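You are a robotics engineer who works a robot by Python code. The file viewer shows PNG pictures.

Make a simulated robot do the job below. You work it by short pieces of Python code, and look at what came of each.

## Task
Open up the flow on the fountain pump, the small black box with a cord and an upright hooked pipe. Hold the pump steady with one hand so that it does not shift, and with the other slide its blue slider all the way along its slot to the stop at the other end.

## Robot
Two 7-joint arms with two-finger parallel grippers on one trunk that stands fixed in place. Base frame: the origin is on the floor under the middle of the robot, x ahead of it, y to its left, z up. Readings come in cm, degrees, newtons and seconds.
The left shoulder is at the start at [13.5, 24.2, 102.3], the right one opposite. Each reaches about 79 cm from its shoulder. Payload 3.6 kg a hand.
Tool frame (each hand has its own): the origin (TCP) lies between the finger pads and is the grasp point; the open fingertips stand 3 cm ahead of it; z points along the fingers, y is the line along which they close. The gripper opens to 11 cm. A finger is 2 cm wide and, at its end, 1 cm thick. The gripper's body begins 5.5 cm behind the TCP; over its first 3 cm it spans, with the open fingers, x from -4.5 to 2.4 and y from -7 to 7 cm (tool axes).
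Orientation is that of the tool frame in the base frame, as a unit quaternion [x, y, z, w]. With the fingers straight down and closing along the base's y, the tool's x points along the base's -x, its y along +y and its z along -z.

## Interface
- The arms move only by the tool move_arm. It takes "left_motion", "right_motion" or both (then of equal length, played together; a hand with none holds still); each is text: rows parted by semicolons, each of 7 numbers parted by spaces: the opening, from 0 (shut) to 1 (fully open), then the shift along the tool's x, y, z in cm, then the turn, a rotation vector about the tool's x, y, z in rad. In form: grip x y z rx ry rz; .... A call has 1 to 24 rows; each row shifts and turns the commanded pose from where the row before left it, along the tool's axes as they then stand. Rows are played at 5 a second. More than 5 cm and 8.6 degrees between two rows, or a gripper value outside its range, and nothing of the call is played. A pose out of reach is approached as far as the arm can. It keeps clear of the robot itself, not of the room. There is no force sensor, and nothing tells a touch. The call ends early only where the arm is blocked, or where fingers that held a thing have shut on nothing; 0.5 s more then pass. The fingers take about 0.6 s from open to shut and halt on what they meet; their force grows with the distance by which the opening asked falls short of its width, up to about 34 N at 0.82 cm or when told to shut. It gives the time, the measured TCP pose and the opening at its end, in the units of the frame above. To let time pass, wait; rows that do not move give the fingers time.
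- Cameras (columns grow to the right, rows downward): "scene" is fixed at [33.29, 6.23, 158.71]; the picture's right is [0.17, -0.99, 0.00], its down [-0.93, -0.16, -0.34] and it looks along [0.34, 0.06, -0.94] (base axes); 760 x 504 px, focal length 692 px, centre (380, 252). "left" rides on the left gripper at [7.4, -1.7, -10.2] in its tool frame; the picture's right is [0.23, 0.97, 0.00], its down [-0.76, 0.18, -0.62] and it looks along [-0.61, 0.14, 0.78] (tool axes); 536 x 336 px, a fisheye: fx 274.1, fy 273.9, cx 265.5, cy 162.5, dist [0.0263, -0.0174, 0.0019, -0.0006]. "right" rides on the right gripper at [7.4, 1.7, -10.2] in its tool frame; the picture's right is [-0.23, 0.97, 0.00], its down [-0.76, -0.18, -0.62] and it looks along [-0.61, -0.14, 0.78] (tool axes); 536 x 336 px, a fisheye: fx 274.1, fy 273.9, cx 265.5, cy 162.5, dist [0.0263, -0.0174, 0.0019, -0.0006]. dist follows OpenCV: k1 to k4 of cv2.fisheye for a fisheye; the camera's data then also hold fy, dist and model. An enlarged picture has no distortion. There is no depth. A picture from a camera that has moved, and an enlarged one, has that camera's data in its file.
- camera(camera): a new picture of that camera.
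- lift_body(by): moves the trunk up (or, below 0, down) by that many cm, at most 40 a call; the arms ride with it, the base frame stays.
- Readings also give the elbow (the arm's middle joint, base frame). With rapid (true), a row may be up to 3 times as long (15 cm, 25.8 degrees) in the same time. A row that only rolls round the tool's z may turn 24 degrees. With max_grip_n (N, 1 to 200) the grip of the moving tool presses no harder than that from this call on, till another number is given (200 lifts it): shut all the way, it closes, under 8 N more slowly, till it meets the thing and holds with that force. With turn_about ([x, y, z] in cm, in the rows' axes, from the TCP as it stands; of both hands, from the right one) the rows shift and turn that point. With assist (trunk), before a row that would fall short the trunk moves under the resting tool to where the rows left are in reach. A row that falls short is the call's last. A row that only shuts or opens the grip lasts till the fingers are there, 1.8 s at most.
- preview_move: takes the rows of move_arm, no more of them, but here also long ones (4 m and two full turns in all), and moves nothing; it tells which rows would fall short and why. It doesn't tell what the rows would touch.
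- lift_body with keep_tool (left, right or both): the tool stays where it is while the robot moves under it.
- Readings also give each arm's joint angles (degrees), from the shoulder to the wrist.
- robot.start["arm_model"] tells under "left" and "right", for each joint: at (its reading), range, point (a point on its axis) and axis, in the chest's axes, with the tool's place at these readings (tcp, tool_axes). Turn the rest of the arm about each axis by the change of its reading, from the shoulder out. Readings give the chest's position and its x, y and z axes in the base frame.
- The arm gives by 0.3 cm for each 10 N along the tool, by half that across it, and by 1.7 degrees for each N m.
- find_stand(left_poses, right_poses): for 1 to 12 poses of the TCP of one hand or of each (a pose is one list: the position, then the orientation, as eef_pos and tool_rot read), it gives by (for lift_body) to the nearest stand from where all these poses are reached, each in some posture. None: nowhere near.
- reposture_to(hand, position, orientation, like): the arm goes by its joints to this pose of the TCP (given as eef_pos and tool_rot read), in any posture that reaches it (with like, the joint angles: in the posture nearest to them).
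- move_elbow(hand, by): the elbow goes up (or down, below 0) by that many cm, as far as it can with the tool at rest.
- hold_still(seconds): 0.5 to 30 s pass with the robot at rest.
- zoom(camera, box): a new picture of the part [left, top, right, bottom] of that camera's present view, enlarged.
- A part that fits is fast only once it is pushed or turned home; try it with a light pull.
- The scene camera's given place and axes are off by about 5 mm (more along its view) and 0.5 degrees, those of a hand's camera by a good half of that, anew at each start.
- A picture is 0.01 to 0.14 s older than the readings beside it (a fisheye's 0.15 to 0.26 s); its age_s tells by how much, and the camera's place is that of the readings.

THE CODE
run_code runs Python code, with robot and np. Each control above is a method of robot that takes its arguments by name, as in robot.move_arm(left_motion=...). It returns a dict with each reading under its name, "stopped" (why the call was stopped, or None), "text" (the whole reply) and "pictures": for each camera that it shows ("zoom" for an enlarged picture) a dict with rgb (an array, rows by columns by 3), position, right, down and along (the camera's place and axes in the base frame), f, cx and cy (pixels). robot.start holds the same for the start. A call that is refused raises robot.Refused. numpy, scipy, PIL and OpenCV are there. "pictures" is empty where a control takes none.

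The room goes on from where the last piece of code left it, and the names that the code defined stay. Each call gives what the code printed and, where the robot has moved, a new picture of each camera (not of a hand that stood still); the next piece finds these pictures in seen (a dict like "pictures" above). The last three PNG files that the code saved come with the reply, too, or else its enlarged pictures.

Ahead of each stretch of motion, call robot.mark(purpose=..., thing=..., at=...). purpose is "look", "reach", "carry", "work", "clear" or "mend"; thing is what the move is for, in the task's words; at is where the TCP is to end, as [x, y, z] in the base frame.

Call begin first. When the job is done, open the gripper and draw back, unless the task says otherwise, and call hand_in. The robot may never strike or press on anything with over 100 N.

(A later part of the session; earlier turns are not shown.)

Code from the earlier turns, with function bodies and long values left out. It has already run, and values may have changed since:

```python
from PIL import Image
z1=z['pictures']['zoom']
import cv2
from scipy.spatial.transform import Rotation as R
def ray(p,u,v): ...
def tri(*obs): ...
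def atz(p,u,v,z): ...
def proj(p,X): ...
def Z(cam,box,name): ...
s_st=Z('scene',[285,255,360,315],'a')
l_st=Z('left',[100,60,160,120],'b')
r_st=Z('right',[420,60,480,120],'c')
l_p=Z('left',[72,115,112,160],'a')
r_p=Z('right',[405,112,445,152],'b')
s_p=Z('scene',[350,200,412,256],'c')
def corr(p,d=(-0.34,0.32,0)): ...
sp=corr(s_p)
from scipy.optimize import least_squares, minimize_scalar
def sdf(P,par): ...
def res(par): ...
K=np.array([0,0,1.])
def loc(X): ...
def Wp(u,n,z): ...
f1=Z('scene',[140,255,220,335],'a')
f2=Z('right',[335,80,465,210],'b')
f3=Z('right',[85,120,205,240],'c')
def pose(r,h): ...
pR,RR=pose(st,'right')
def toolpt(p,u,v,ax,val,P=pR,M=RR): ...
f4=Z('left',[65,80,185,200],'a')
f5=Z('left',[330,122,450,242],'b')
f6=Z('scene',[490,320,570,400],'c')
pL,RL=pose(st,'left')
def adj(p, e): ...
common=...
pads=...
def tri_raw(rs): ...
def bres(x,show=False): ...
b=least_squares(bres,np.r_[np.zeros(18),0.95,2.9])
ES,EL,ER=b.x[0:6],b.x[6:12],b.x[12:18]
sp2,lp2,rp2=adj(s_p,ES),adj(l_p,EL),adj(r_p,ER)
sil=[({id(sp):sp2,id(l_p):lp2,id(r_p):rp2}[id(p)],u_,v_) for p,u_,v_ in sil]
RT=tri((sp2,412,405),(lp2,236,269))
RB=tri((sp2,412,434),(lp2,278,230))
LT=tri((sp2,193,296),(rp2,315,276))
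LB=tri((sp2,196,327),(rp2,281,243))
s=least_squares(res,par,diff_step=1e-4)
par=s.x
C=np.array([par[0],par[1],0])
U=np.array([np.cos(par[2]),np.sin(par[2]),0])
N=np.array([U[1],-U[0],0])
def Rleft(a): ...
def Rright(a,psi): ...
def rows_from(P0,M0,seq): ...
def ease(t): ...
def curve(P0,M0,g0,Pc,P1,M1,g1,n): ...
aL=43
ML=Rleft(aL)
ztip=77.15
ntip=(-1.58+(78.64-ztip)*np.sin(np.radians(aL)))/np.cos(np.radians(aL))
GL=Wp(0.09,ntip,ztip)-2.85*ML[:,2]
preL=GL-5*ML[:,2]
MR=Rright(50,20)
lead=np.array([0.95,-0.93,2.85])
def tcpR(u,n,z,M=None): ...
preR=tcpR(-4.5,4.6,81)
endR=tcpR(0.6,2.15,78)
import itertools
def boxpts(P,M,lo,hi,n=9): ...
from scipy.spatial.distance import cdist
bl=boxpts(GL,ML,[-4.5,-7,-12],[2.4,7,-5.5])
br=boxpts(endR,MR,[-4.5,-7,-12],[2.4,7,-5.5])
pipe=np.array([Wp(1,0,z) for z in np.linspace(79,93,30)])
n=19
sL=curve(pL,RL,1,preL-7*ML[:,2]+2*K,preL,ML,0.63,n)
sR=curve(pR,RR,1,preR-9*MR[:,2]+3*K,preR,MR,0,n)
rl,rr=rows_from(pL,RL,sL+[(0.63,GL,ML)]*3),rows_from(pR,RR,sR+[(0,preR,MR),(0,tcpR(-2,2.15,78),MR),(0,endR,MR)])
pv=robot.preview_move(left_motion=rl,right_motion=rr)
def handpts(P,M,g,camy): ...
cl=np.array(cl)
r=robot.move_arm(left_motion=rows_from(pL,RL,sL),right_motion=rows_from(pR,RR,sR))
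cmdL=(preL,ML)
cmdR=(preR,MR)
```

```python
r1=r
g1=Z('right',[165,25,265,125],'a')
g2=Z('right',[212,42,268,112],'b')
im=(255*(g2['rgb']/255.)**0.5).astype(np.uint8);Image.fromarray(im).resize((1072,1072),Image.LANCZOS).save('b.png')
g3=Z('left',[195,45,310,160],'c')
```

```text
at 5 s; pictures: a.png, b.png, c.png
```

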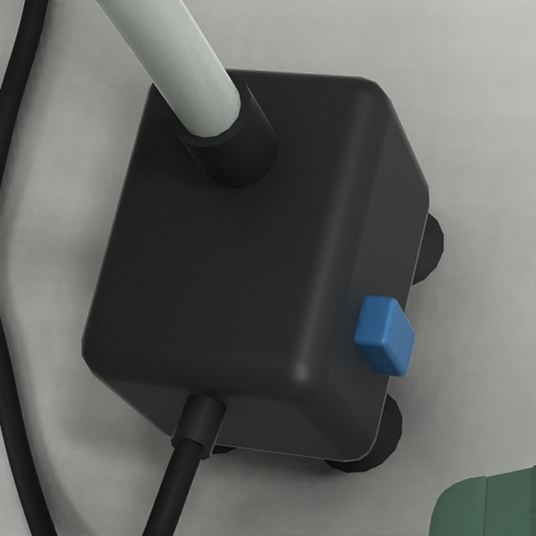

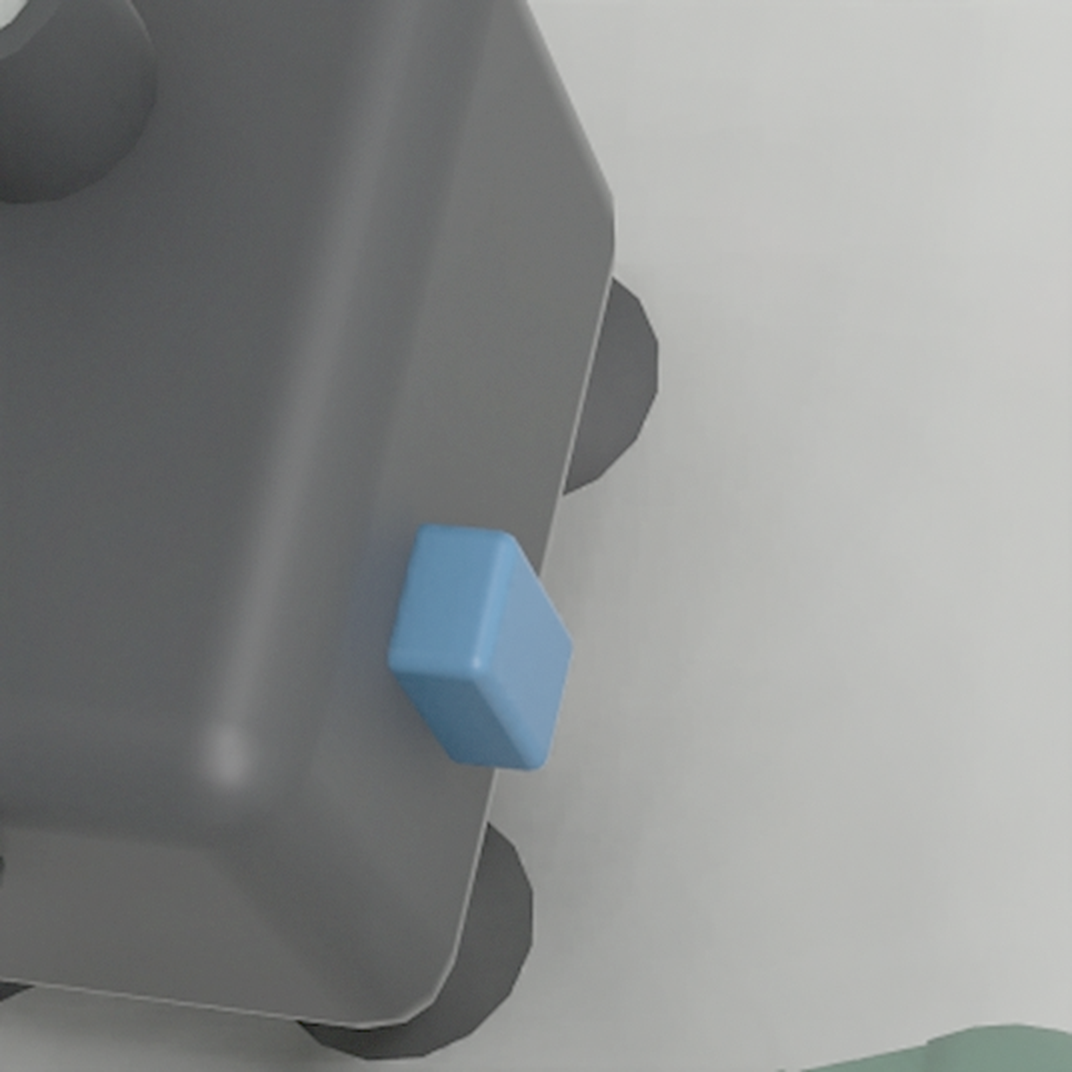

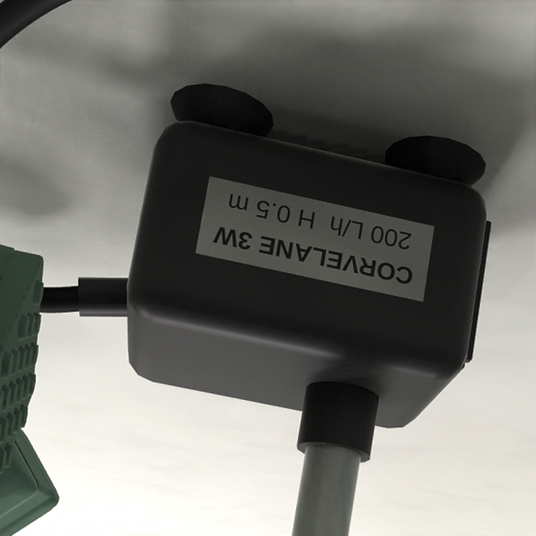

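```python
G1,G2,G3=adj(g1,ER),adj(g2,ER),adj(g3,EL)
def atloc(p,u,v,ax,val):
    o,d=ray(p,u,v);B=np.stack([U,N,K]);o=B@(o-C);d=B@d
    return (o+d*(val-o[ax])/d[ax]).round(2)
for nm,a_,b_ in [('RT',(412,405),(195,254)),('RB',(412,434),(208,176)),('LT',(193,296),(424,301)),('LB',(196,327),(434,225)),('gl',(592,327),(79,297))]:
    X,e=tri((sp2,*a_),(G3,*b_));print(nm,loc(X),e)
print('old',[loc(x[0]) for x in (RT,RB,LT,LB)])
X,e=tri((G1,191,447),(G3,79,297));print('gland r-l',loc(X),e)
X,e=tri((sp2,490,99),(G2,256,266));print('slider +u outer top',loc(X),e)
X,e=tri((sp2,537,121),(G2,240,334));print('slider -u outer top',loc(X),e)
silR=[(G1,*p) for p in [(83,345),(120,200),(150,90),(250,70),(360,78),(385,98),(427,185),(415,275),(375,440),(350,461),(260,452),(130,402),(88,365)]]
silL=[(G3,*p) for p in [(155,150),(135,250),(128,350),(145,378),(230,397),(400,427),(440,392),(485,205),(470,186),(330,151),(180,122)]]
def fit_shift(S,axes):
    def f(x):
        pp=par.copy();d=x[0]*axes[0]+x[1]*axes[1];pp[0]+=d[0];pp[1]+=d[1];pp[5]+=d[2];pp[6]+=d[2];pp[2]+=x[2]
        t=np.linspace(5,40,7001);return np.array([sdf(o+t[:,None]*dd,pp).min() for o,dd in [ray(*q) for q in S]])
    s=least_squares(f,[0.01,0.01,0.001],diff_step=1e-2);return s.x[:2].round(2),np.degrees(s.x[2]).round(1),s.fun.round(2)
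print('R',fit_shift(silR,(U,N)));print('L',fit_shift(silL,(U,K)))
print('slider on face',atloc(G2,194,331,1,2.04),atloc(G2,210,262,1,2.04),atloc(G2,227,382,1,2.04))
print('rib',atloc(G3,491,222,1,-1.45),atloc(G3,472,361,1,-1.45))
ims=[robot.zoom(camera='right',box=[212,35,268,112])['pictures']['zoom']['rgb'].astype(float) for _ in range(1)]
m=np.mean(ims,0).mean(2);Image.fromarray(np.clip((m-25)*7,0,255).astype(np.uint8)).resize((1072,1072)).save('a.png')
g4=Z('right',[225,95,305,175],'b')
```

```text
RT [-1.74 -2.16 78.67] [0.04, 0.04]
RB [-1.74 -2.15 77.45] [0.02, 0.02]
LT [ 1.68 -2.16 78.65] [0.03, 0.03]
LB [ 1.67 -2.16 77.44] [0.03, 0.03]
gl [-3.43 -0.08 78.93] [0.03, 0.03]
old [array([-1.71, -2.05, 78.34]), array([-1.71, -2.04, 77.11]), array([ 1.71, -2.07, 78.38]), array([ 1.73, -2.05, 77.08])]
gland r-l [-3.39 -0.16 78.97] [0.01, 0.01]
slider +u outer top [-0.6   2.34 78.73] [0.01, 0.01]
slider -u outer top [-1.34  2.35 78.75] [0.02, 0.02]
R (array([ 0.16, -0.34]), np.float64(-0.2), array([-0.01,  0.  ,  0.  ,  0.04,  0.02, -0.04,  0.  ,  0.02, -0.01,
        0.01,  0.04, -0.03, -0.  ]))
L (array([0.03, 0.28]), np.float64(-0.2), array([-0.  ,  0.01,  0.01, -0.  ,  0.  ,  0.01,  0.01, -0.01,  0.  ,
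        0.02,  0.01]))
slider on face [-1.51  2.04 79.12] [-0.79  2.04 79.12] [-1.53  2.04 78.04]
rib [ 2.74 -1.45 76.85] [ 2.74 -1.45 79.16]
at 5 s; pictures: a.png, b.png
```

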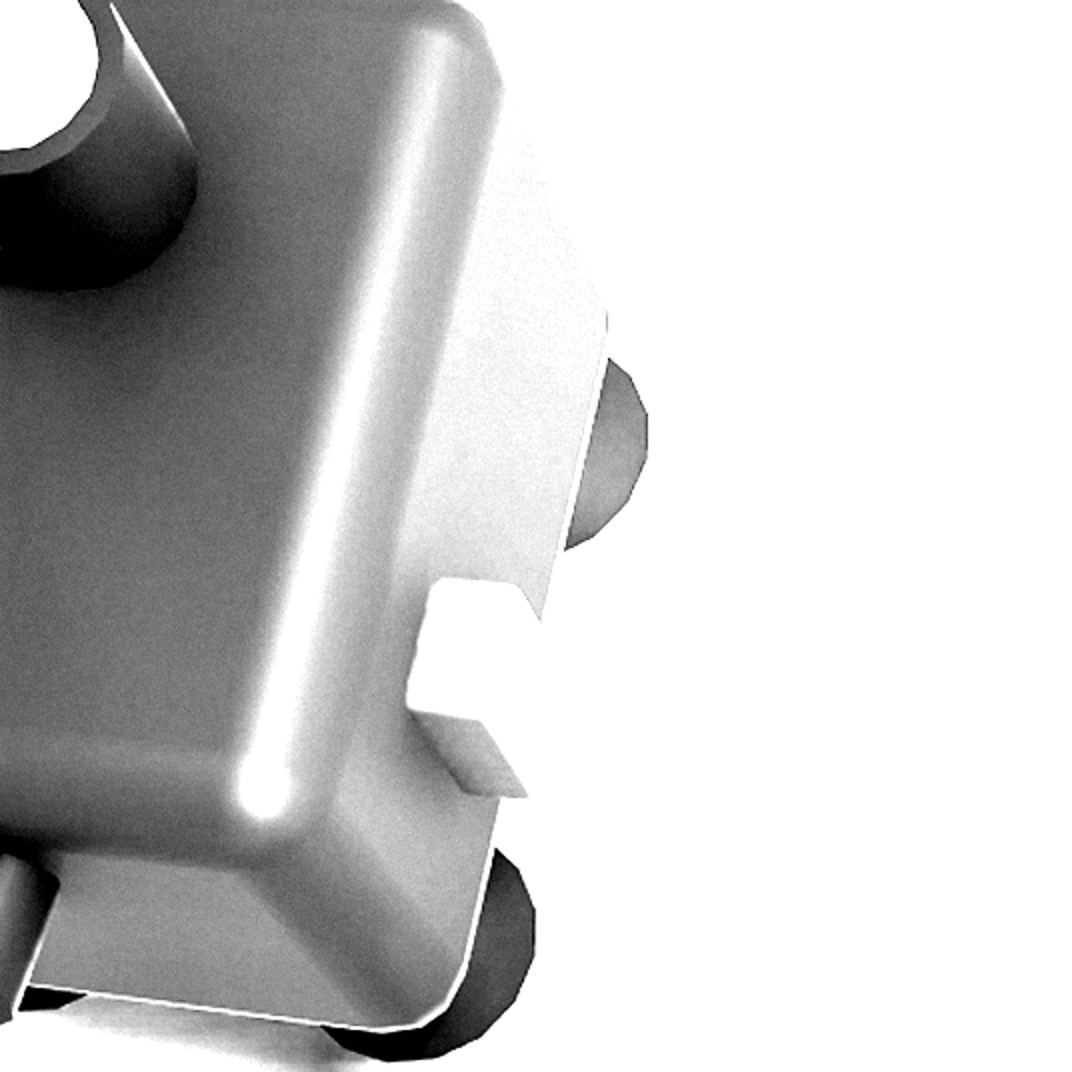

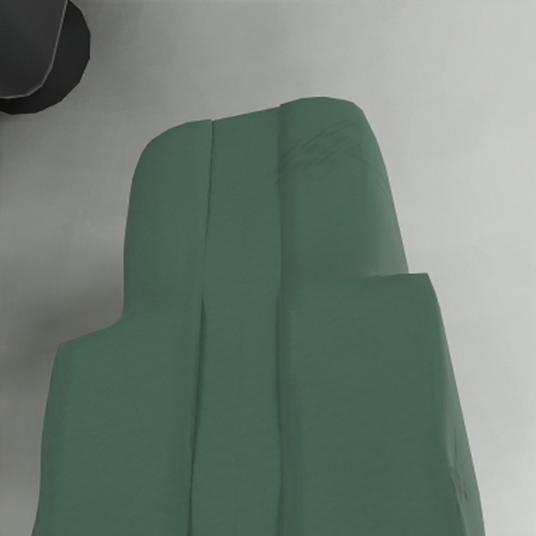

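```python
pR1,RR1=pose(r1,'right');pL1,RL1=pose(r1,'left')
print('cam offs',RR1.T@(g1['position']-pR1),RL1.T@(g3['position']-pL1))
print('rot err',np.degrees(R.from_matrix(MR.T@RR1).as_rotvec()),np.degrees(R.from_matrix(ML.T@RL1).as_rotvec()))
S=[q for q in sil if q[0] is sp2]+silR+silL
rays=[ray(*q) for q in S];tt=np.linspace(5,100,9501)
s=least_squares(lambda pp:np.array([sdf(o+tt[:,None]*d,pp).min() for o,d in rays]),par,diff_step=1e-4)
print(s.x,np.degrees(s.x[2]),np.abs(s.fun).max())
par=s.x;C=np.array([par[0],par[1],0]);U=np.array([np.cos(par[2]),np.sin(par[2]),0]);N=np.array([U[1],-U[0],0])
hw=par[4]/2
print('slider on face',atloc(G2,194,331,1,hw),atloc(G2,210,262,1,hw),atloc(G2,227,382,1,hw))
for a_,b_ in [((490,99),(256,266)),((537,121),(240,334))]: print(loc(tri((sp2,*a_),(G2,*b_))[0]))
print('outer bottom',atloc(G2,270,384,1,2.5),atloc(G2,287,323,1,2.5))
print('rib',atloc(G3,491,222,1,-1.4),atloc(G3,472,361,1,-1.4))
print('gland',loc(tri((G1,191,447),(G3,79,297))[0]))
# cord in 3D from the scene and the left camera
c1=adj(z1,ES);Lf=adj(seen['left'],EL);Rf=adj(seen['right'],ER)
cordL=np.array([(200,106),(185,101),(177,90),(175,78),(180,64),(192,50),(210,39),(235,34),(262,32),(290,30),(315,35),(350,46),(400,59)],float)
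cl_=np.vstack([np.linspace(cordL[i],cordL[i+1],15) for i in range(len(cordL)-1)])
cord=[]
for pt in [(480,352),(500,365),(515,385),(521,405),(516,430),(500,455),(470,478),(440,490),(380,500),(260,500)]:
    best=min((tri((c1,*pt),(Lf,*q)) for q in cl_),key=lambda t:t[1][0]+(5 if not 75.8<t[0][2]<79.3 else 0));cord.append(best[0]);print(pt,loc(best[0]),best[1])
G4=adj(g4,ER)
for pt in [(212,121),(180,124),(155,137),(138,160),(128,200),(122,315),(60,344),(280,105),(330,97),(357,104),(375,135),(408,272),(428,273)]:
    print(pt,toolpt(G4,*pt,0,0.9,pR1,RR1))
```

```text
cam offs [  7.49029966   1.75628678 -10.29633274] [  7.37680092  -1.55047414 -10.25698972]
rot err [0.40361466 0.12603467 0.05598112] [ 0.07410889  0.31100553 -0.04321773]
[64.67515593 12.18076587  1.24606629  5.14913477  3.9887515  79.6629899
 76.45179102  0.5085078 ] 71.39433918945278 0.07521283036412174
slider on face [-1.29  1.99 78.72] [-0.55  1.99 78.72] [-1.3   1.99 77.61]
[-0.56  2.47 78.73]
[-1.3   2.48 78.75]
outer bottom [-1.31  2.5  77.71] [-0.59  2.5  77.62]
rib [ 2.75 -1.4  76.88] [ 2.75 -1.4  79.18]
gland [-3.350e+00 -2.000e-02  7.897e+01]
(480, 352) [-3.94  0.   79.08] [0.01, 0.01]
(500, 365) [-4.660e+00 -5.000e-02  7.899e+01] [0.0, 0.0]
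(515, 385) [-5.33 -0.32 78.72] [0.0, 0.0]
(521, 405) [-5.74 -0.68 78.33] [0.01, 0.01]
(516, 430) [-5.89 -1.24 77.6 ] [0.0, 0.0]
(500, 455) [-5.71 -2.05 77.18] [0.07, 0.07]
(470, 478) [-5.35 -3.36 77.85] [0.04, 0.04]
(440, 490) [-4.65 -3.9  76.94] [0.01, 0.01]
(380, 500) [-3.04 -4.89 76.36] [0.01, 0.01]
(260, 500) [ 0.24 -6.66 76.33] [0.02, 0.02]
(212, 121) [ 0.9  -0.31  3.42]
(180, 124) [ 0.9  -0.6   3.49]
(155, 137) [ 0.9  -0.82  3.35]
(138, 160) [ 0.9  -0.95  3.01]
(128, 200) [ 0.9  -1.    2.37]
(122, 315) [ 0.9  -0.95  0.69]
(60, 344) [ 0.9  -1.41  0.47]
(280, 105) [0.9  0.29 3.44]
(330, 97) [0.9  0.72 3.4 ]
(357, 104) [0.9  0.95 3.17]
(375, 135) [0.9  1.07 2.58]
(408, 272) [0.9  1.21 0.5 ]
(428, 273) [0.9  1.35 0.44]
at 5 s; pictures: none, as the robot has not moved
```

```python
def camtool(p,E,P,M):
    q=adj(p,E);return dict(position=M.T@(q['position']-P),right=M.T@q['right'],down=M.T@q['down'],along=M.T@q['along'])
TR,TL=camtool(f2,ER,pR,RR),camtool(f4,EL,pL,RL);print(TR['position'],TL['position'])
def virt(p,T,P,M):
    q=dict(p);q['position']=P+M@T['position']
    for k in ('right','down','along'): q[k]=M@T[k]
    return q
V1,V2,V4=[virt(g,TR,preR,RR1) for g in (g1,g2,g4)];V3=virt(g3,TL,preL,RL1)
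offR=V1['position']-G1['position'];offL=V3['position']-G3['position']
B=np.stack([U,N,K]);print('cmd-frame offsets',B@offR,B@offL)
for pt in [(212,121),(180,124),(155,137),(138,160),(128,200),(122,315),(60,344),(280,105),(330,97),(357,104),(375,135),(428,273)]:
    print(pt,toolpt(V4,*pt,0,0.94,preR,RR1))
ML=Rleft(aL);sa,ca=np.sin(np.radians(aL)),np.cos(np.radians(aL))
ztip=77.35;ntip=(-1.52+(78.97-ztip)*sa)/ca
GLtrue=Wp(0.09,ntip,ztip)-2.85*ML[:,2];GL=GLtrue+offL
print('step in tool',cmdL[1].T@(GL-preL))
cordpts=np.vstack([np.linspace(a_,b_,8) for a_,b_ in zip([Wp(-2.6,0,78.97)]+cord[:-1],cord)])
for back in (4,3,2,1,0):
    P=GLtrue-back*ML[:,2];f=np.vstack([boxpts(P,ML,[-.95,-4.45,0],[.95,-3.5,2.9]),boxpts(P,ML,[-.95,-4.9,-5.5],[.95,-3.5,0])])
    print(back,cdist(f,cordpts).min().round(2),f[:,2].min().round(2))
```

```text
[  7.77116785   1.81376456 -10.40362912] [ 7.40527288 -1.64085196 -9.96489467]
cmd-frame offsets [-0.23800937  0.19468059 -0.28407728] [-0.05841488  0.07504139 -0.05163105]
(212, 121) [ 0.94 -0.31  2.86]
(180, 124) [ 0.94 -0.59  2.93]
(155, 137) [ 0.94 -0.8   2.79]
(138, 160) [ 0.94 -0.93  2.46]
(128, 200) [ 0.94 -0.97  1.85]
(122, 315) [ 0.94 -0.91  0.23]
(60, 344) [ 0.94 -1.35  0.01]
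(280, 105) [0.94 0.26 2.89]
(330, 97) [0.94 0.68 2.84]
(357, 104) [0.94 0.9  2.63]
(375, 135) [0.94 1.02 2.06]
(428, 273) [ 0.94  1.3  -0.  ]
step in tool [-0.21075314 -0.08593194  4.99366155]
4 2.09 79.59
3 1.42 78.86
2 1.24 78.13
1 0.59 77.4
0 0.61 76.67
at 5 s; pictures: none, as the robot has not moved
```

```python
def line(P0,M0,P1,M1,g,n):
    rv=R.from_matrix(M0.T@M1).as_rotvec()
    return [(g,P0+(P1-P0)*ease(i/n),M0@R.from_rotvec(rv*ease(i/n)).as_matrix()) for i in range(1,n+1)]
GL=GL-0.03*U
robot.mark(purpose='reach',thing='fountain pump',at=[float(v) for v in GL])
seq=line(*cmdL,GL,ML,0.63,6)+[(0,GL,ML)]
r=robot.move_arm(left_motion=rows_from(*cmdL,seq),max_grip_n=30);print(r['text']);cmdL=(GL,ML)
s2=Z('scene',[350,200,412,256],'a')
h1=Z('right',[165,25,265,125],'b')
```

```text
clock: 7.7
left_eef_pos: [62.16, 12.81, 79.59]
left_tool_rot: [0.15, 0.919, -0.057, 0.361]
left_grip_width: 5.11
left_joint angles: [75.4, 39.2, -65.7, 112.5, 59.8, -85.0, 74.0]
left_elbow: [35.39, 41.75, 89.03]
right_eef_pos: [68.62, 3.79, 82.22]
right_tool_rot: [0.631, 0.65, 0.293, -0.306]
right_grip_width: 0.0
right_joint angles: [95.5, 7.5, -76.2, 44.9, -83.7, 75.3, -88.2]
right_elbow: [44.16, -25.31, 95.92]
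left joints allow a turn about the tool's z of: [290.0, -150.0]
trunk travel left (down, up): [-14.3, 62.0]
chest position: [11.43, 0.06, 103.16]
chest axes: [[0.9469, 0.0, -0.3215], [0.0, 1.0, -0.0001], [0.3215, 0.0001, 0.9469]]
at 8 s; pictures: scene, left, a.png, b.png
```

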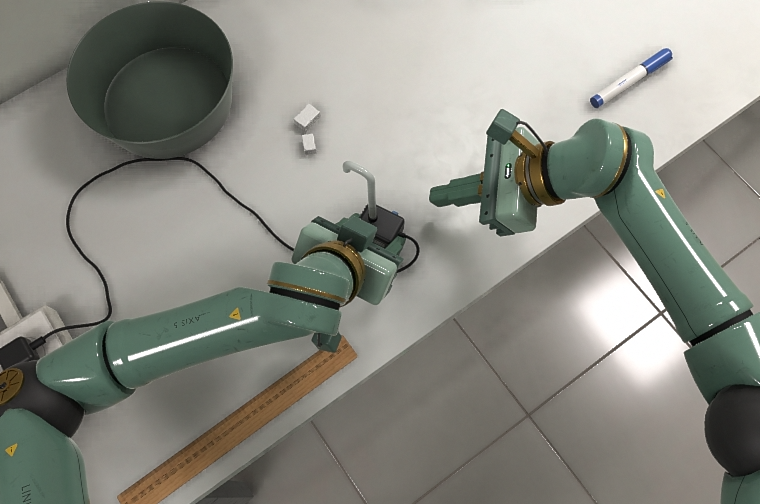

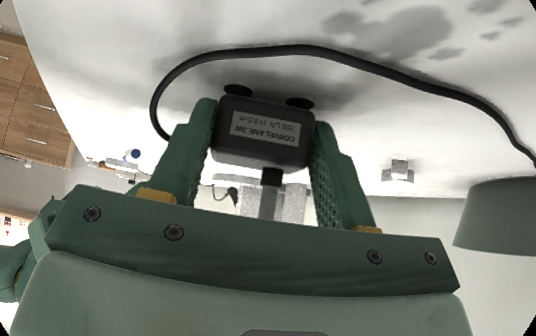

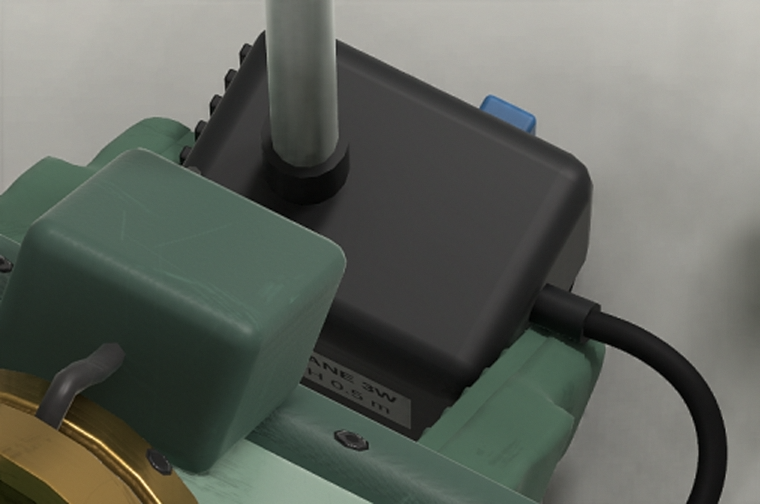

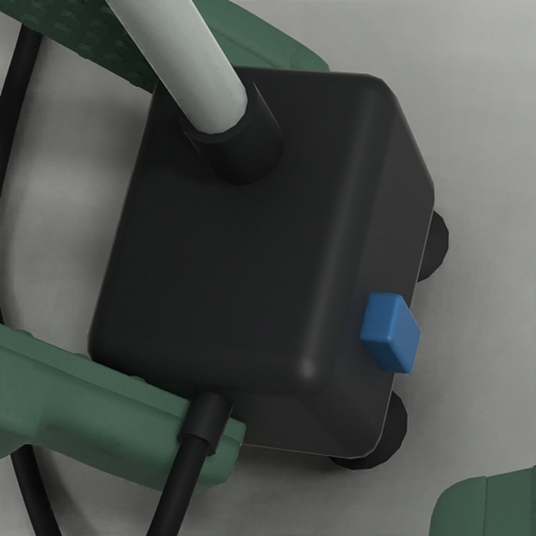

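```python
MR2=Rright(50,17)
shift=0.04*U+0.05*N
P1=tcpR(-1.85,2.12,78.3,MR2)+offR+shift
robot.mark(purpose='reach',thing='blue slider',at=[float(v) for v in P1])
seq=curve(*cmdR,0,P1-1.6*U+0.5*N+0.5*K,P1,MR2,0,7)
r=robot.move_arm(right_motion=rows_from(*cmdR,seq));print(r['text']);cmdR=(P1,MR2);print(P1)
r2=r
s3=Z('scene',[360,185,430,245],'a')
h2=Z('right',[185,50,295,160],'b')
```

```text
clock: 9.3
left_eef_pos: [62.16, 12.8, 79.59]
left_tool_rot: [0.15, 0.919, -0.057, 0.361]
left_grip_width: 5.11
left_joint angles: [75.4, 39.2, -65.7, 112.5, 59.8, -85.0, 74.0]
left_elbow: [35.39, 41.75, 89.03]
right_eef_pos: [67.15, 6.58, 79.44]
right_tool_rot: [0.651, 0.631, 0.302, -0.295]
right_grip_width: 0.0
right_joint angles: [91.6, 7.2, -76.8, 51.1, -86.3, 65.9, -78.0]
right_elbow: [43.84, -25.18, 94.09]
right joints allow a turn about the tool's z of: [250.0, -90.0]
trunk travel left (down, up): [-14.3, 62.0]
chest position: [11.43, 0.06, 103.16]
chest axes: [[0.9469, 0.0, -0.3215], [0.0, 1.0, -0.0001], [0.3215, 0.0001, 0.9469]]
[67.11417689  6.66649667 79.12012518]
at 9 s; pictures: scene, right, a.png, b.png
```

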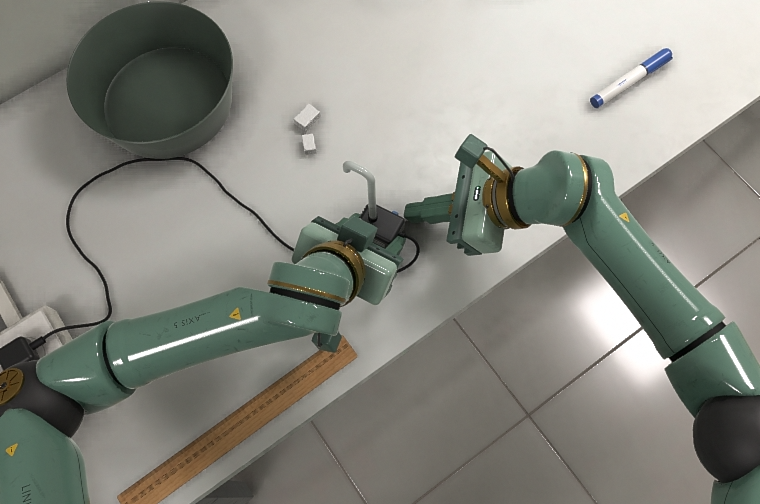

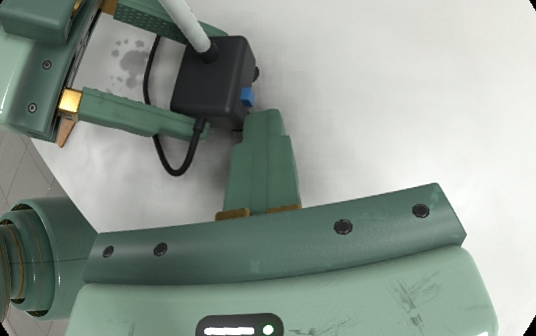

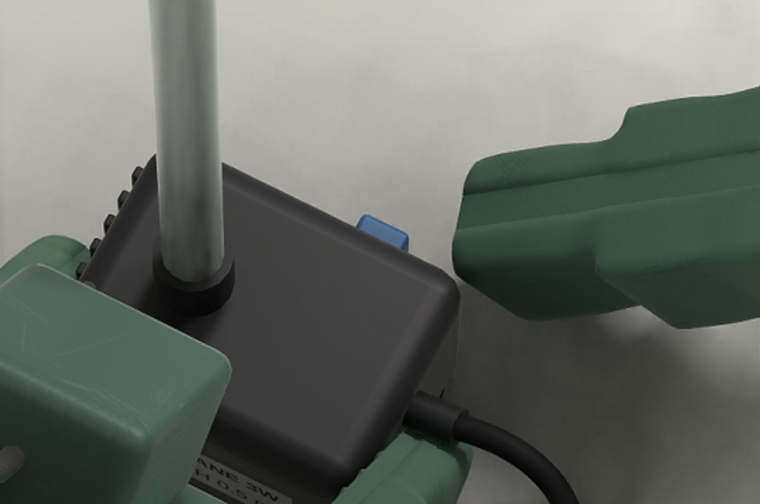

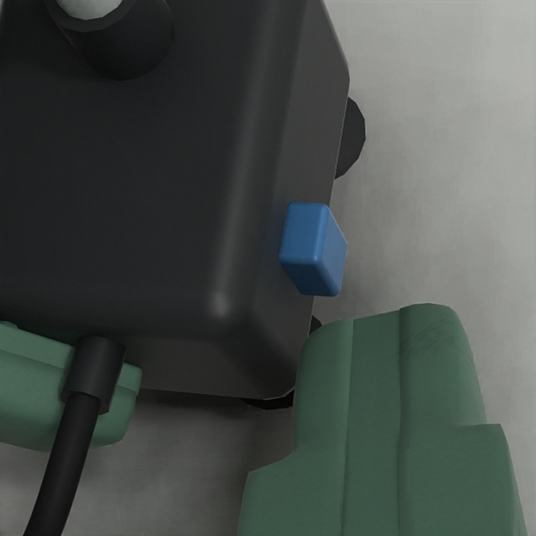

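```python
C0=C.copy();C=C0+shift
S3=adj(s3,ES);H2=adj(h2,ER)
print('slider top outer -u',loc(tri((S3,409,236),(H2,319,261))[0]),' +u',loc(tri((S3,365,213),(H2,328,205))[0]))
print('pad corner',loc(tri((S3,458,228),(H2,353,320))[0]),loc(tri((S3,464,194),(H2,401,310))[0]))
print('step corner',loc(tri((S3,598,268),(H2,247,473))[0]))
print('gland',loc(tri((S3,461,425),(H2,86,402))[0]))
P2,M2=pose(r2,'right')
Ptrue=tri((S3,458,228),(H2,353,320))[0]-M2@[0.94,-0.31,2.86]
for q in [(0.94,-0.59,2.9),(0.9,-0.8,2.79),(0.8,-0.93,2.46),(0.8,-0.95,1.85),(0.9,-1.35,0),(-0.9,-1.35,0),(-0.8,-0.93,2.46)]:
    print(q,loc(Ptrue+M2@q))
print('slider base',atloc(H2,280,260,2,78.72),atloc(H2,289,204,2,78.72))
# in the tool frame, with the hand camera only
VH=virt(h2,TR,P1,M2);VG=virt(h1,TR,preR,RR1)
print(loc(tri((VH,319,261),(VG,392,341))[0]-offR))
```

```text
slider top outer -u [-1.25  2.57 78.55]  +u [-0.51  2.57 78.57]
pad corner [-1.85  3.07 78.4 ] [-1.67  3.62 78.34]
step corner [-4.27  2.73 80.32]
gland [-3.37  0.11 78.93]
(0.94, -0.59, 2.9) [-1.9   2.79 78.38]
(0.9, -0.8, 2.79) [-2.07  2.62 78.42]
(0.8, -0.93, 2.46) [-2.41  2.59 78.55]
(0.8, -0.95, 1.85) [-2.86  2.71 78.94]
(0.9, -1.35, 0) [-4.27  2.72 80.21]
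(-0.9, -1.35, 0) [-5.38  3.05 78.84]
(-0.8, -0.93, 2.46) [-3.4   2.88 77.33]
slider base [-1.29  2.14 78.72] [-0.57  2.14 78.72]
[-0.51  1.78 77.09]
at 9 s; pictures: none, as the robot has not moved
```

```python
Pa=P1-0.42*N-0.12*K
Pb=Pa+1.9*U
robot.mark(purpose='work',thing='blue slider',at=[float(v) for v in Pa+2.7*U])
seq=[(0,P1-0.25*N-0.07*K+0.1*U,MR2),(0,Pa+0.25*U,MR2)]+[(0,Pa+d*U,MR2) for d in (0.45,0.7,0.95,1.2,1.45,1.7,1.9)]
r=robot.move_arm(right_motion=rows_from(*cmdR,seq));print(r['text']);cmdR=(Pb,MR2);print(Pb)
r3=r
s4=Z('scene',[360,185,430,245],'a')
h3=Z('right',[185,50,295,160],'b')
print(B@(np.array(r3['right_eef_pos'])-np.array(r2['right_eef_pos'])),B@(np.array(r3['left_eef_pos'])-np.array(r2['left_eef_pos'])))
```

```text
clock: 11.6
left_eef_pos: [62.28, 13.1, 79.49]
left_tool_rot: [0.148, 0.919, -0.057, 0.36]
left_grip_width: 5.11
left_joint angles: [75.4, 39.3, -65.7, 112.6, 59.8, -85.2, 74.2]
left_elbow: [35.74, 41.82, 89.28]
right_eef_pos: [67.25, 8.41, 79.05]
right_tool_rot: [0.651, 0.631, 0.302, -0.294]
right_grip_width: 0.0
right_joint angles: [91.8, 3.4, -76.9, 46.7, -86.2, 65.6, -78.8]
right_elbow: [43.55, -22.92, 93.78]
right joints allow a turn about the tool's z of: [250.0, -90.0]
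trunk travel left (down, up): [-14.3, 62.0]
chest position: [11.43, 0.07, 103.16]
chest axes: [[0.9469, 0.0, -0.3215], [0.0, 1.0, -0.0002], [0.3215, 0.0002, 0.9469]]
[67.32232799  8.601199   79.00012518]
[ 1.76626381 -0.4890932  -0.39      ] [ 0.32260742  0.01801254 -0.1       ]
at 12 s; pictures: scene, right, a.png, b.png
```

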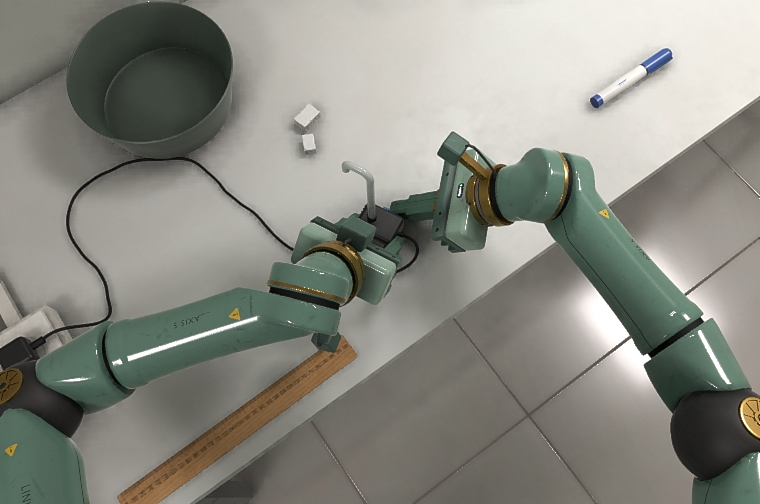

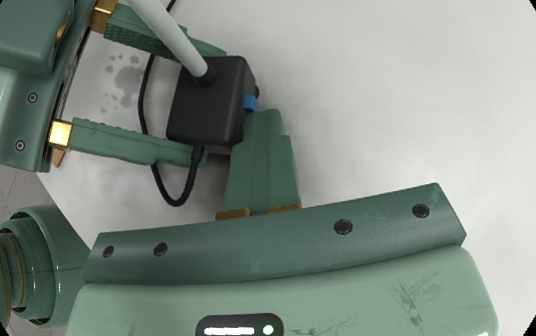

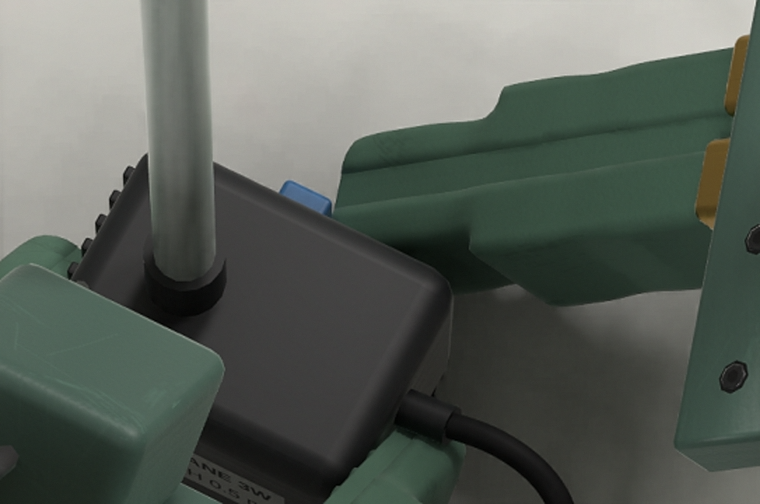

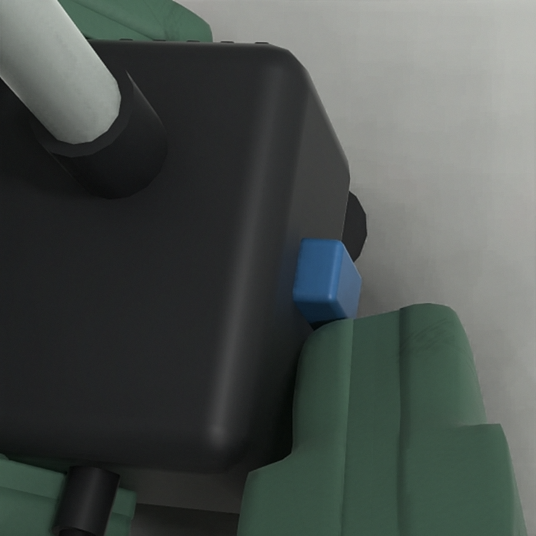

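```python
def track(q,ref=s3):
    a=cv2.cvtColor(ref['rgb'],cv2.COLOR_RGB2GRAY);b_=cv2.cvtColor(q['rgb'],cv2.COLOR_RGB2GRAY)
    x0,y0,x1,y1=95,145,152,235
    m=cv2.matchTemplate(b_[y0-40:y1+30,x0-60:x1+30],a[y0:y1,x0:x1],cv2.TM_CCOEFF_NORMED);_,mx,_,l=cv2.minMaxLoc(m)
    dp=np.array([l[0]-60,l[1]-40]);Q=adj(q,ES)
    pump=B@(atz(Q,130+dp[0],190+dp[1],79.2)-atz(Q,130,190,79.2))
    def cen(im):
        im=im.astype(int);k=(im[...,2]-im[...,0]>35)&(im[...,2]-im[...,1]>12);ys,xs=np.nonzero(k);return xs.mean(),ys.mean()
    sl=B@(atz(Q,*cen(q['rgb']),78.7)-atz(Q,*cen(ref['rgb']),78.7))
    return 'pump',pump.round(2),'slider',sl.round(2),'rel',round(sl[0]-pump[0],2),round(mx,2)
print(track(s4))
Pc=Pa+2.85*U
seq=[(0,Pa+d*U,MR2) for d in (2.1,2.35,2.55,2.72,2.85)]
r=robot.move_arm(right_motion=rows_from(*cmdR,seq));cmdR=(Pc,MR2);r4=r;print(r['stopped'])
s5=Z('scene',[360,185,430,245],'a')
h4=Z('right',[185,50,295,160],'b')
print(track(s5))
print(B@(np.array(r['right_eef_pos'])-np.array(r2['right_eef_pos'])),B@(np.array(r['left_eef_pos'])-np.array(r2['left_eef_pos'])))
```

```text
('pump', array([ 0.12, -0.06,  0.  ]), 'slider', array([ 1.28, -0.05, -0.  ]), 'rel', np.float64(1.16), 1.0)
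None
('pump', array([ 0.25, -0.01,  0.  ]), 'slider', array([ 2.07, -0.01, -0.  ]), 'rel', np.float64(1.82), 1.0)
[ 2.80342974 -0.51115718 -0.36      ] [ 0.47424532 -0.03303593 -0.01      ]
at 13 s; pictures: scene, right, a.png, b.png
```

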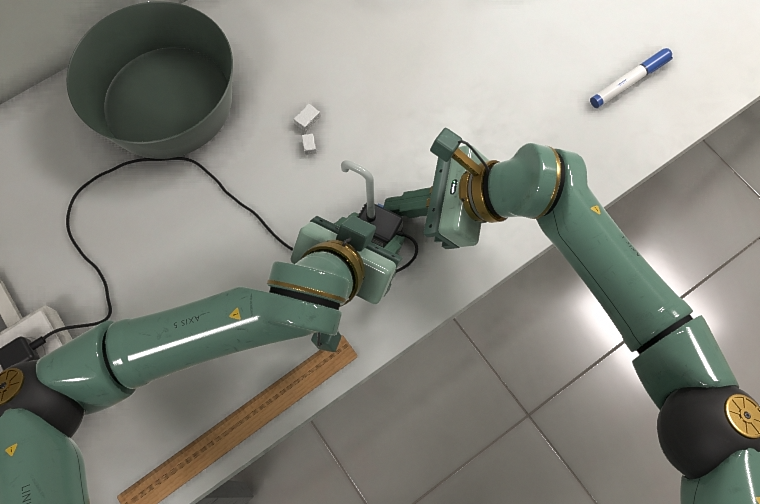

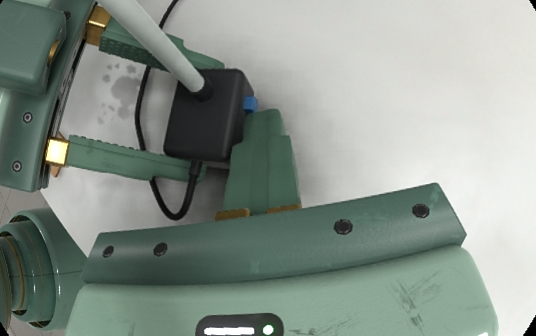

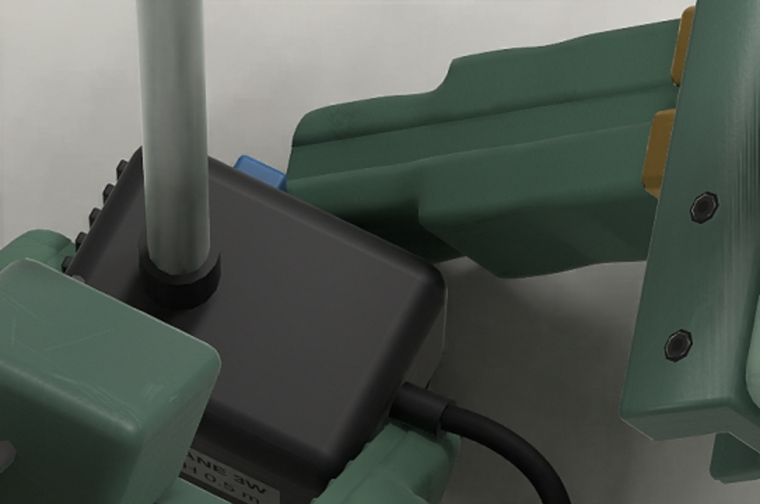

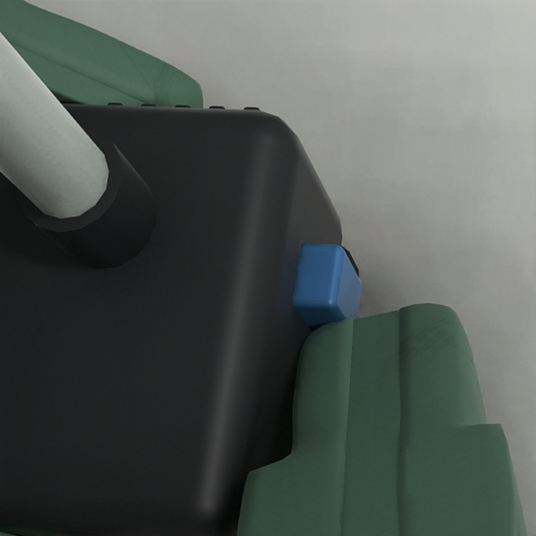

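```python
Pd=Pc+0.08*U;GL2=GL-0.15*U
robot.mark(purpose='work',thing='blue slider',at=[float(v) for v in Pd])
r=robot.move_arm(right_motion=rows_from(*cmdR,line(*cmdR,Pd,MR2,0,2)),left_motion=rows_from(*cmdL,line(*cmdL,GL2,ML,0,2)));cmdR=(Pd,MR2);cmdL=(GL2,ML);print(r['stopped'],r['left_grip_width'])
s6=Z('scene',[360,185,430,245],'a')
h5=Z('right',[185,50,295,160],'b')
print(track(s6))
```

```text
None 5.11
('pump', array([0.24, 0.  , 0.  ]), 'slider', array([ 2.06,  0.02, -0.  ]), 'rel', np.float64(1.82), 0.99)
at 13 s; pictures: scene, a.png, b.png
```

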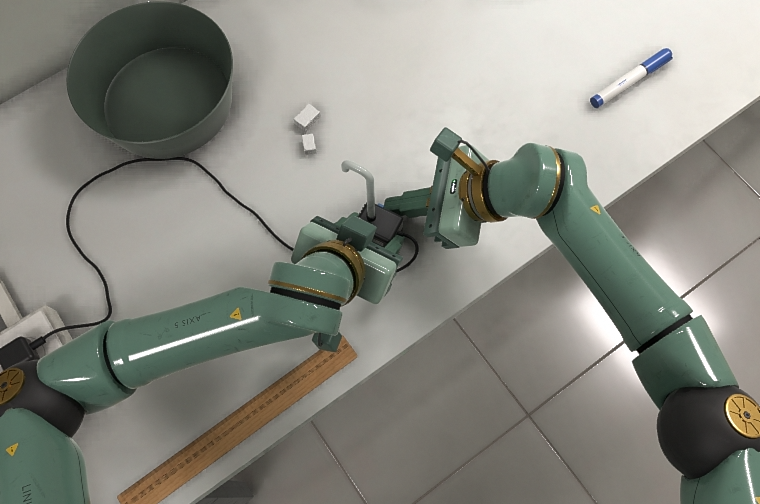

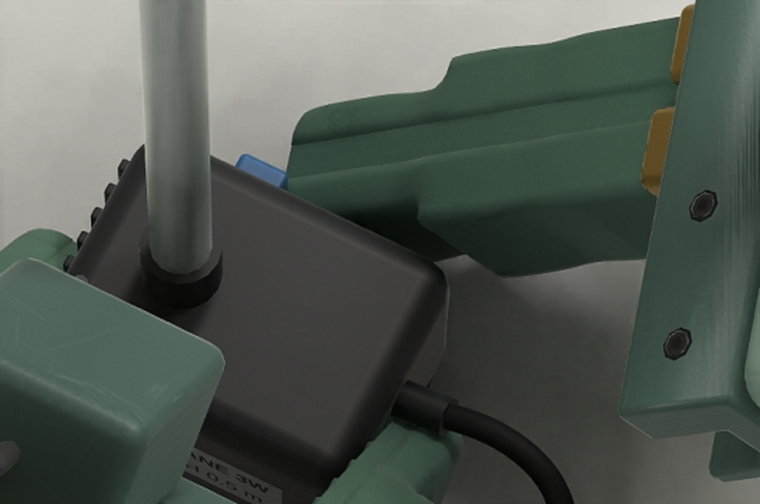

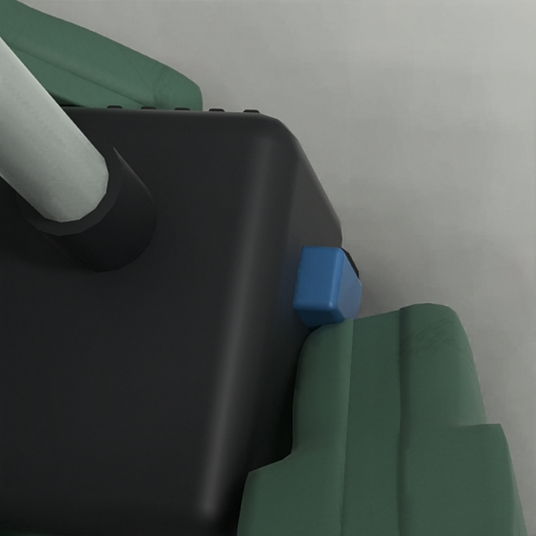

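```python
Pe=Pd-7*U+3.5*N+6*K
robot.mark(purpose='clear',thing='blue slider',at=[float(v) for v in Pe])
n=8
sq=curve(*cmdR,0,Pd-3*U+1.0*N+0.8*K,Pe,MR2,0,n)
GL3=GL-0.04*U
sl_=line(*cmdL,GL3,ML,0,2)+[(0,GL3,ML)]*(n-2)
r=robot.move_arm(right_motion=rows_from(*cmdR,sq),left_motion=rows_from(*cmdL,sl_));cmdR=(Pe,MR2);cmdL=(GL3,ML);print(r['stopped'],r['left_grip_width'])
s7=Z('scene',[360,185,430,245],'a')
print(track(s7))
h6=Z('right',[160,20,270,130],'b')
```

```text
None 5.11
('pump', array([-0.05,  0.01,  0.  ]), 'slider', array([ 1.75,  0.01, -0.  ]), 'rel', np.float64(1.8), 1.0)
at 15 s; pictures: scene, right, a.png, b.png
```

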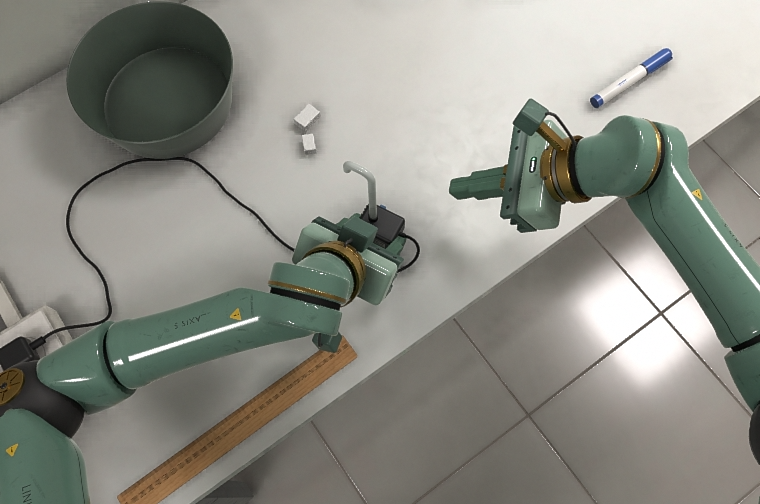

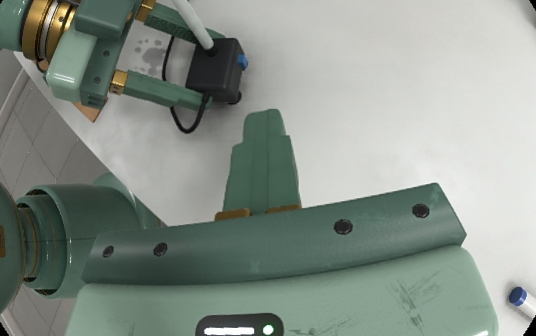

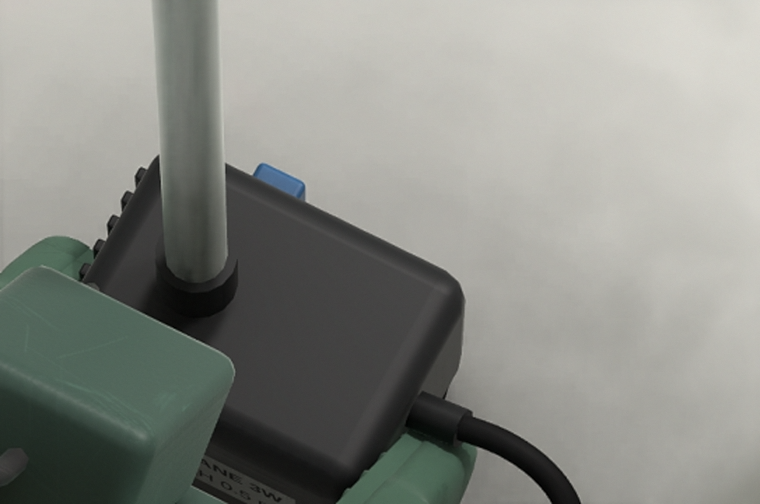

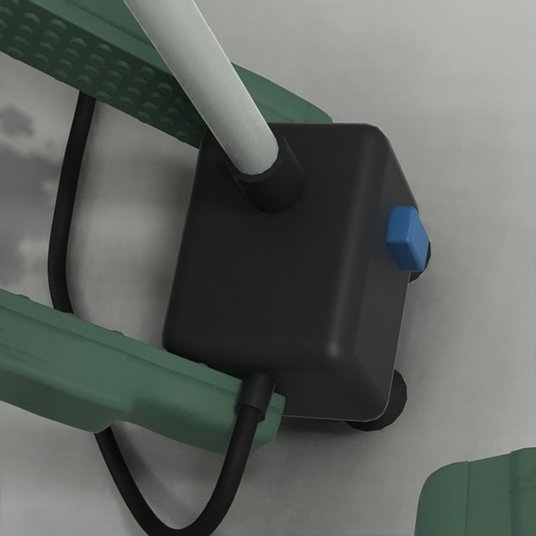

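```python
PL=GL3-11*ML[:,2]+3*K
PRf=Pe-5*MR2[:,2]+2*K
robot.mark(purpose='clear',thing='fountain pump',at=[float(v) for v in PL])
n=9
ql=curve(*cmdL,0.63,GL3-7*ML[:,2],PL,ML,0.63,n)
ql=[(0.63 if i<5 else 0.63+0.37*(i-4)/4,P,M) for i,(g,P,M) in enumerate(ql)]
qr=line(*cmdR,PRf,MR2,0,n);qr=[(min(1,max(0,(i-1)/6)),P,M) for i,(g,P,M) in enumerate(qr)]
r=robot.move_arm(left_motion=rows_from(*cmdL,[(0.63,GL3,ML)]+ql),right_motion=rows_from(*cmdR,[(0,Pe,MR2)]+qr));print(r['text'])
s8=Z('scene',[360,185,430,245],'a');print(track(s8))
s9=Z('scene',[350,200,412,256],'b')
```

```text
clock: 17.9
left_eef_pos: [55.13, 15.36, 90.28]
left_tool_rot: [0.149, 0.918, -0.059, 0.364]
left_grip_width: 11.0
left_joint angles: [86.3, 48.4, -60.6, 132.2, 82.4, -103.2, 88.6]
left_elbow: [34.74, 45.73, 94.72]
right_eef_pos: [68.48, -2.12, 90.38]
right_tool_rot: [0.652, 0.63, 0.304, -0.293]
right_grip_width: 11.03
right_joint angles: [101.9, 19.6, -75.1, 59.2, -84.1, 78.1, -78.5]
right_elbow: [43.65, -31.9, 99.61]
left joints allow a turn about the tool's z of: [260.0, -80.0]
right joints allow a turn about the tool's z of: [250.0, -90.0]
trunk travel left (down, up): [-14.3, 62.0]
chest position: [11.42, 0.06, 103.16]
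chest axes: [[0.947, 0.0, -0.3214], [0.0, 1.0, -0.0001], [0.3214, 0.0001, 0.947]]
('pump', array([-0.05,  0.01,  0.  ]), 'slider', array([ 1.75,  0.01, -0.  ]), 'rel', np.float64(1.8), 1.0)
at 18 s; pictures: scene, right, left, a.png, b.png
```

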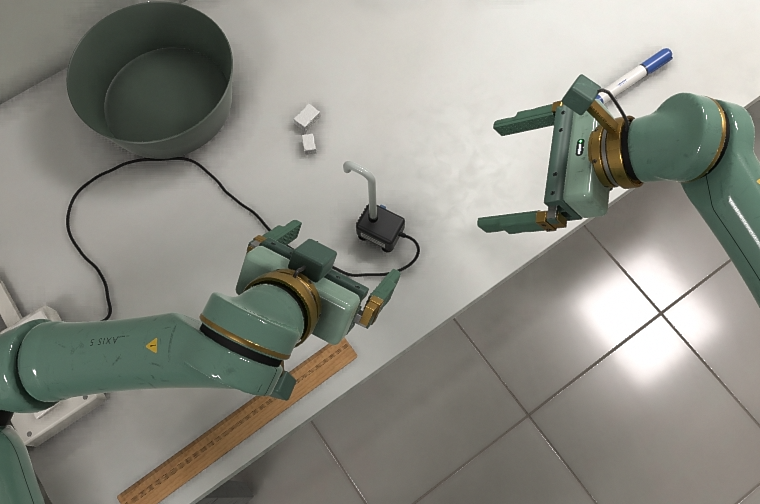

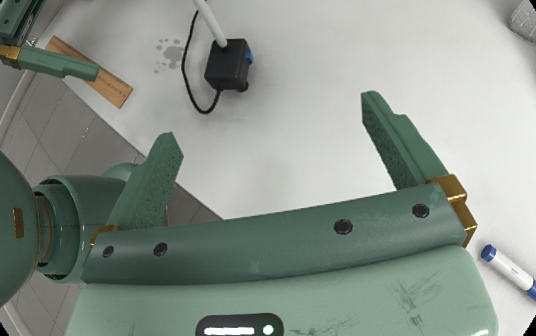

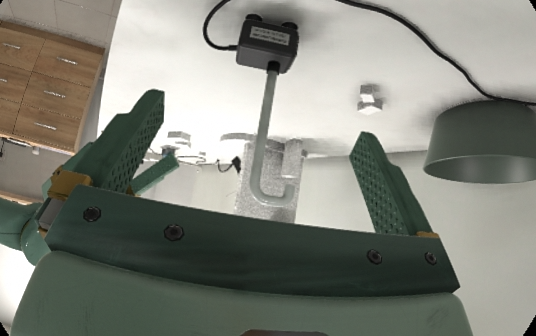

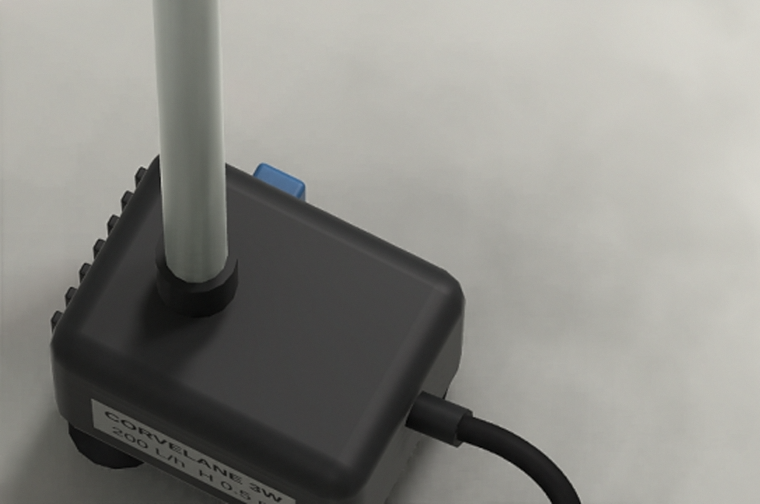

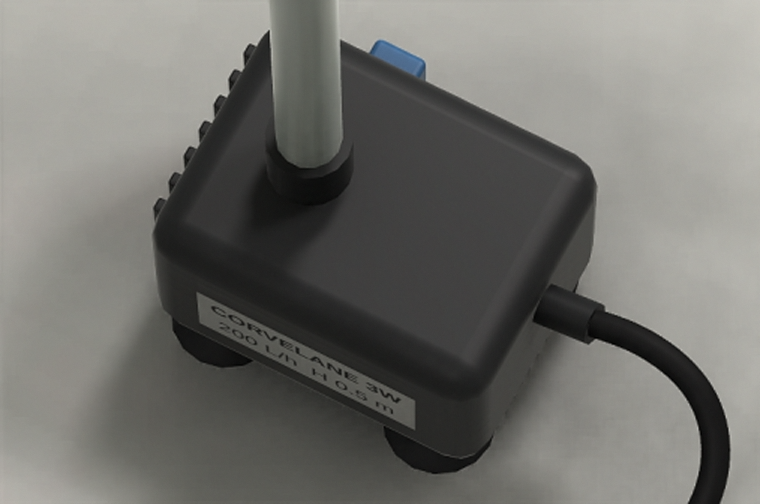

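Request:
hand_in()

```text
Handed in.
```

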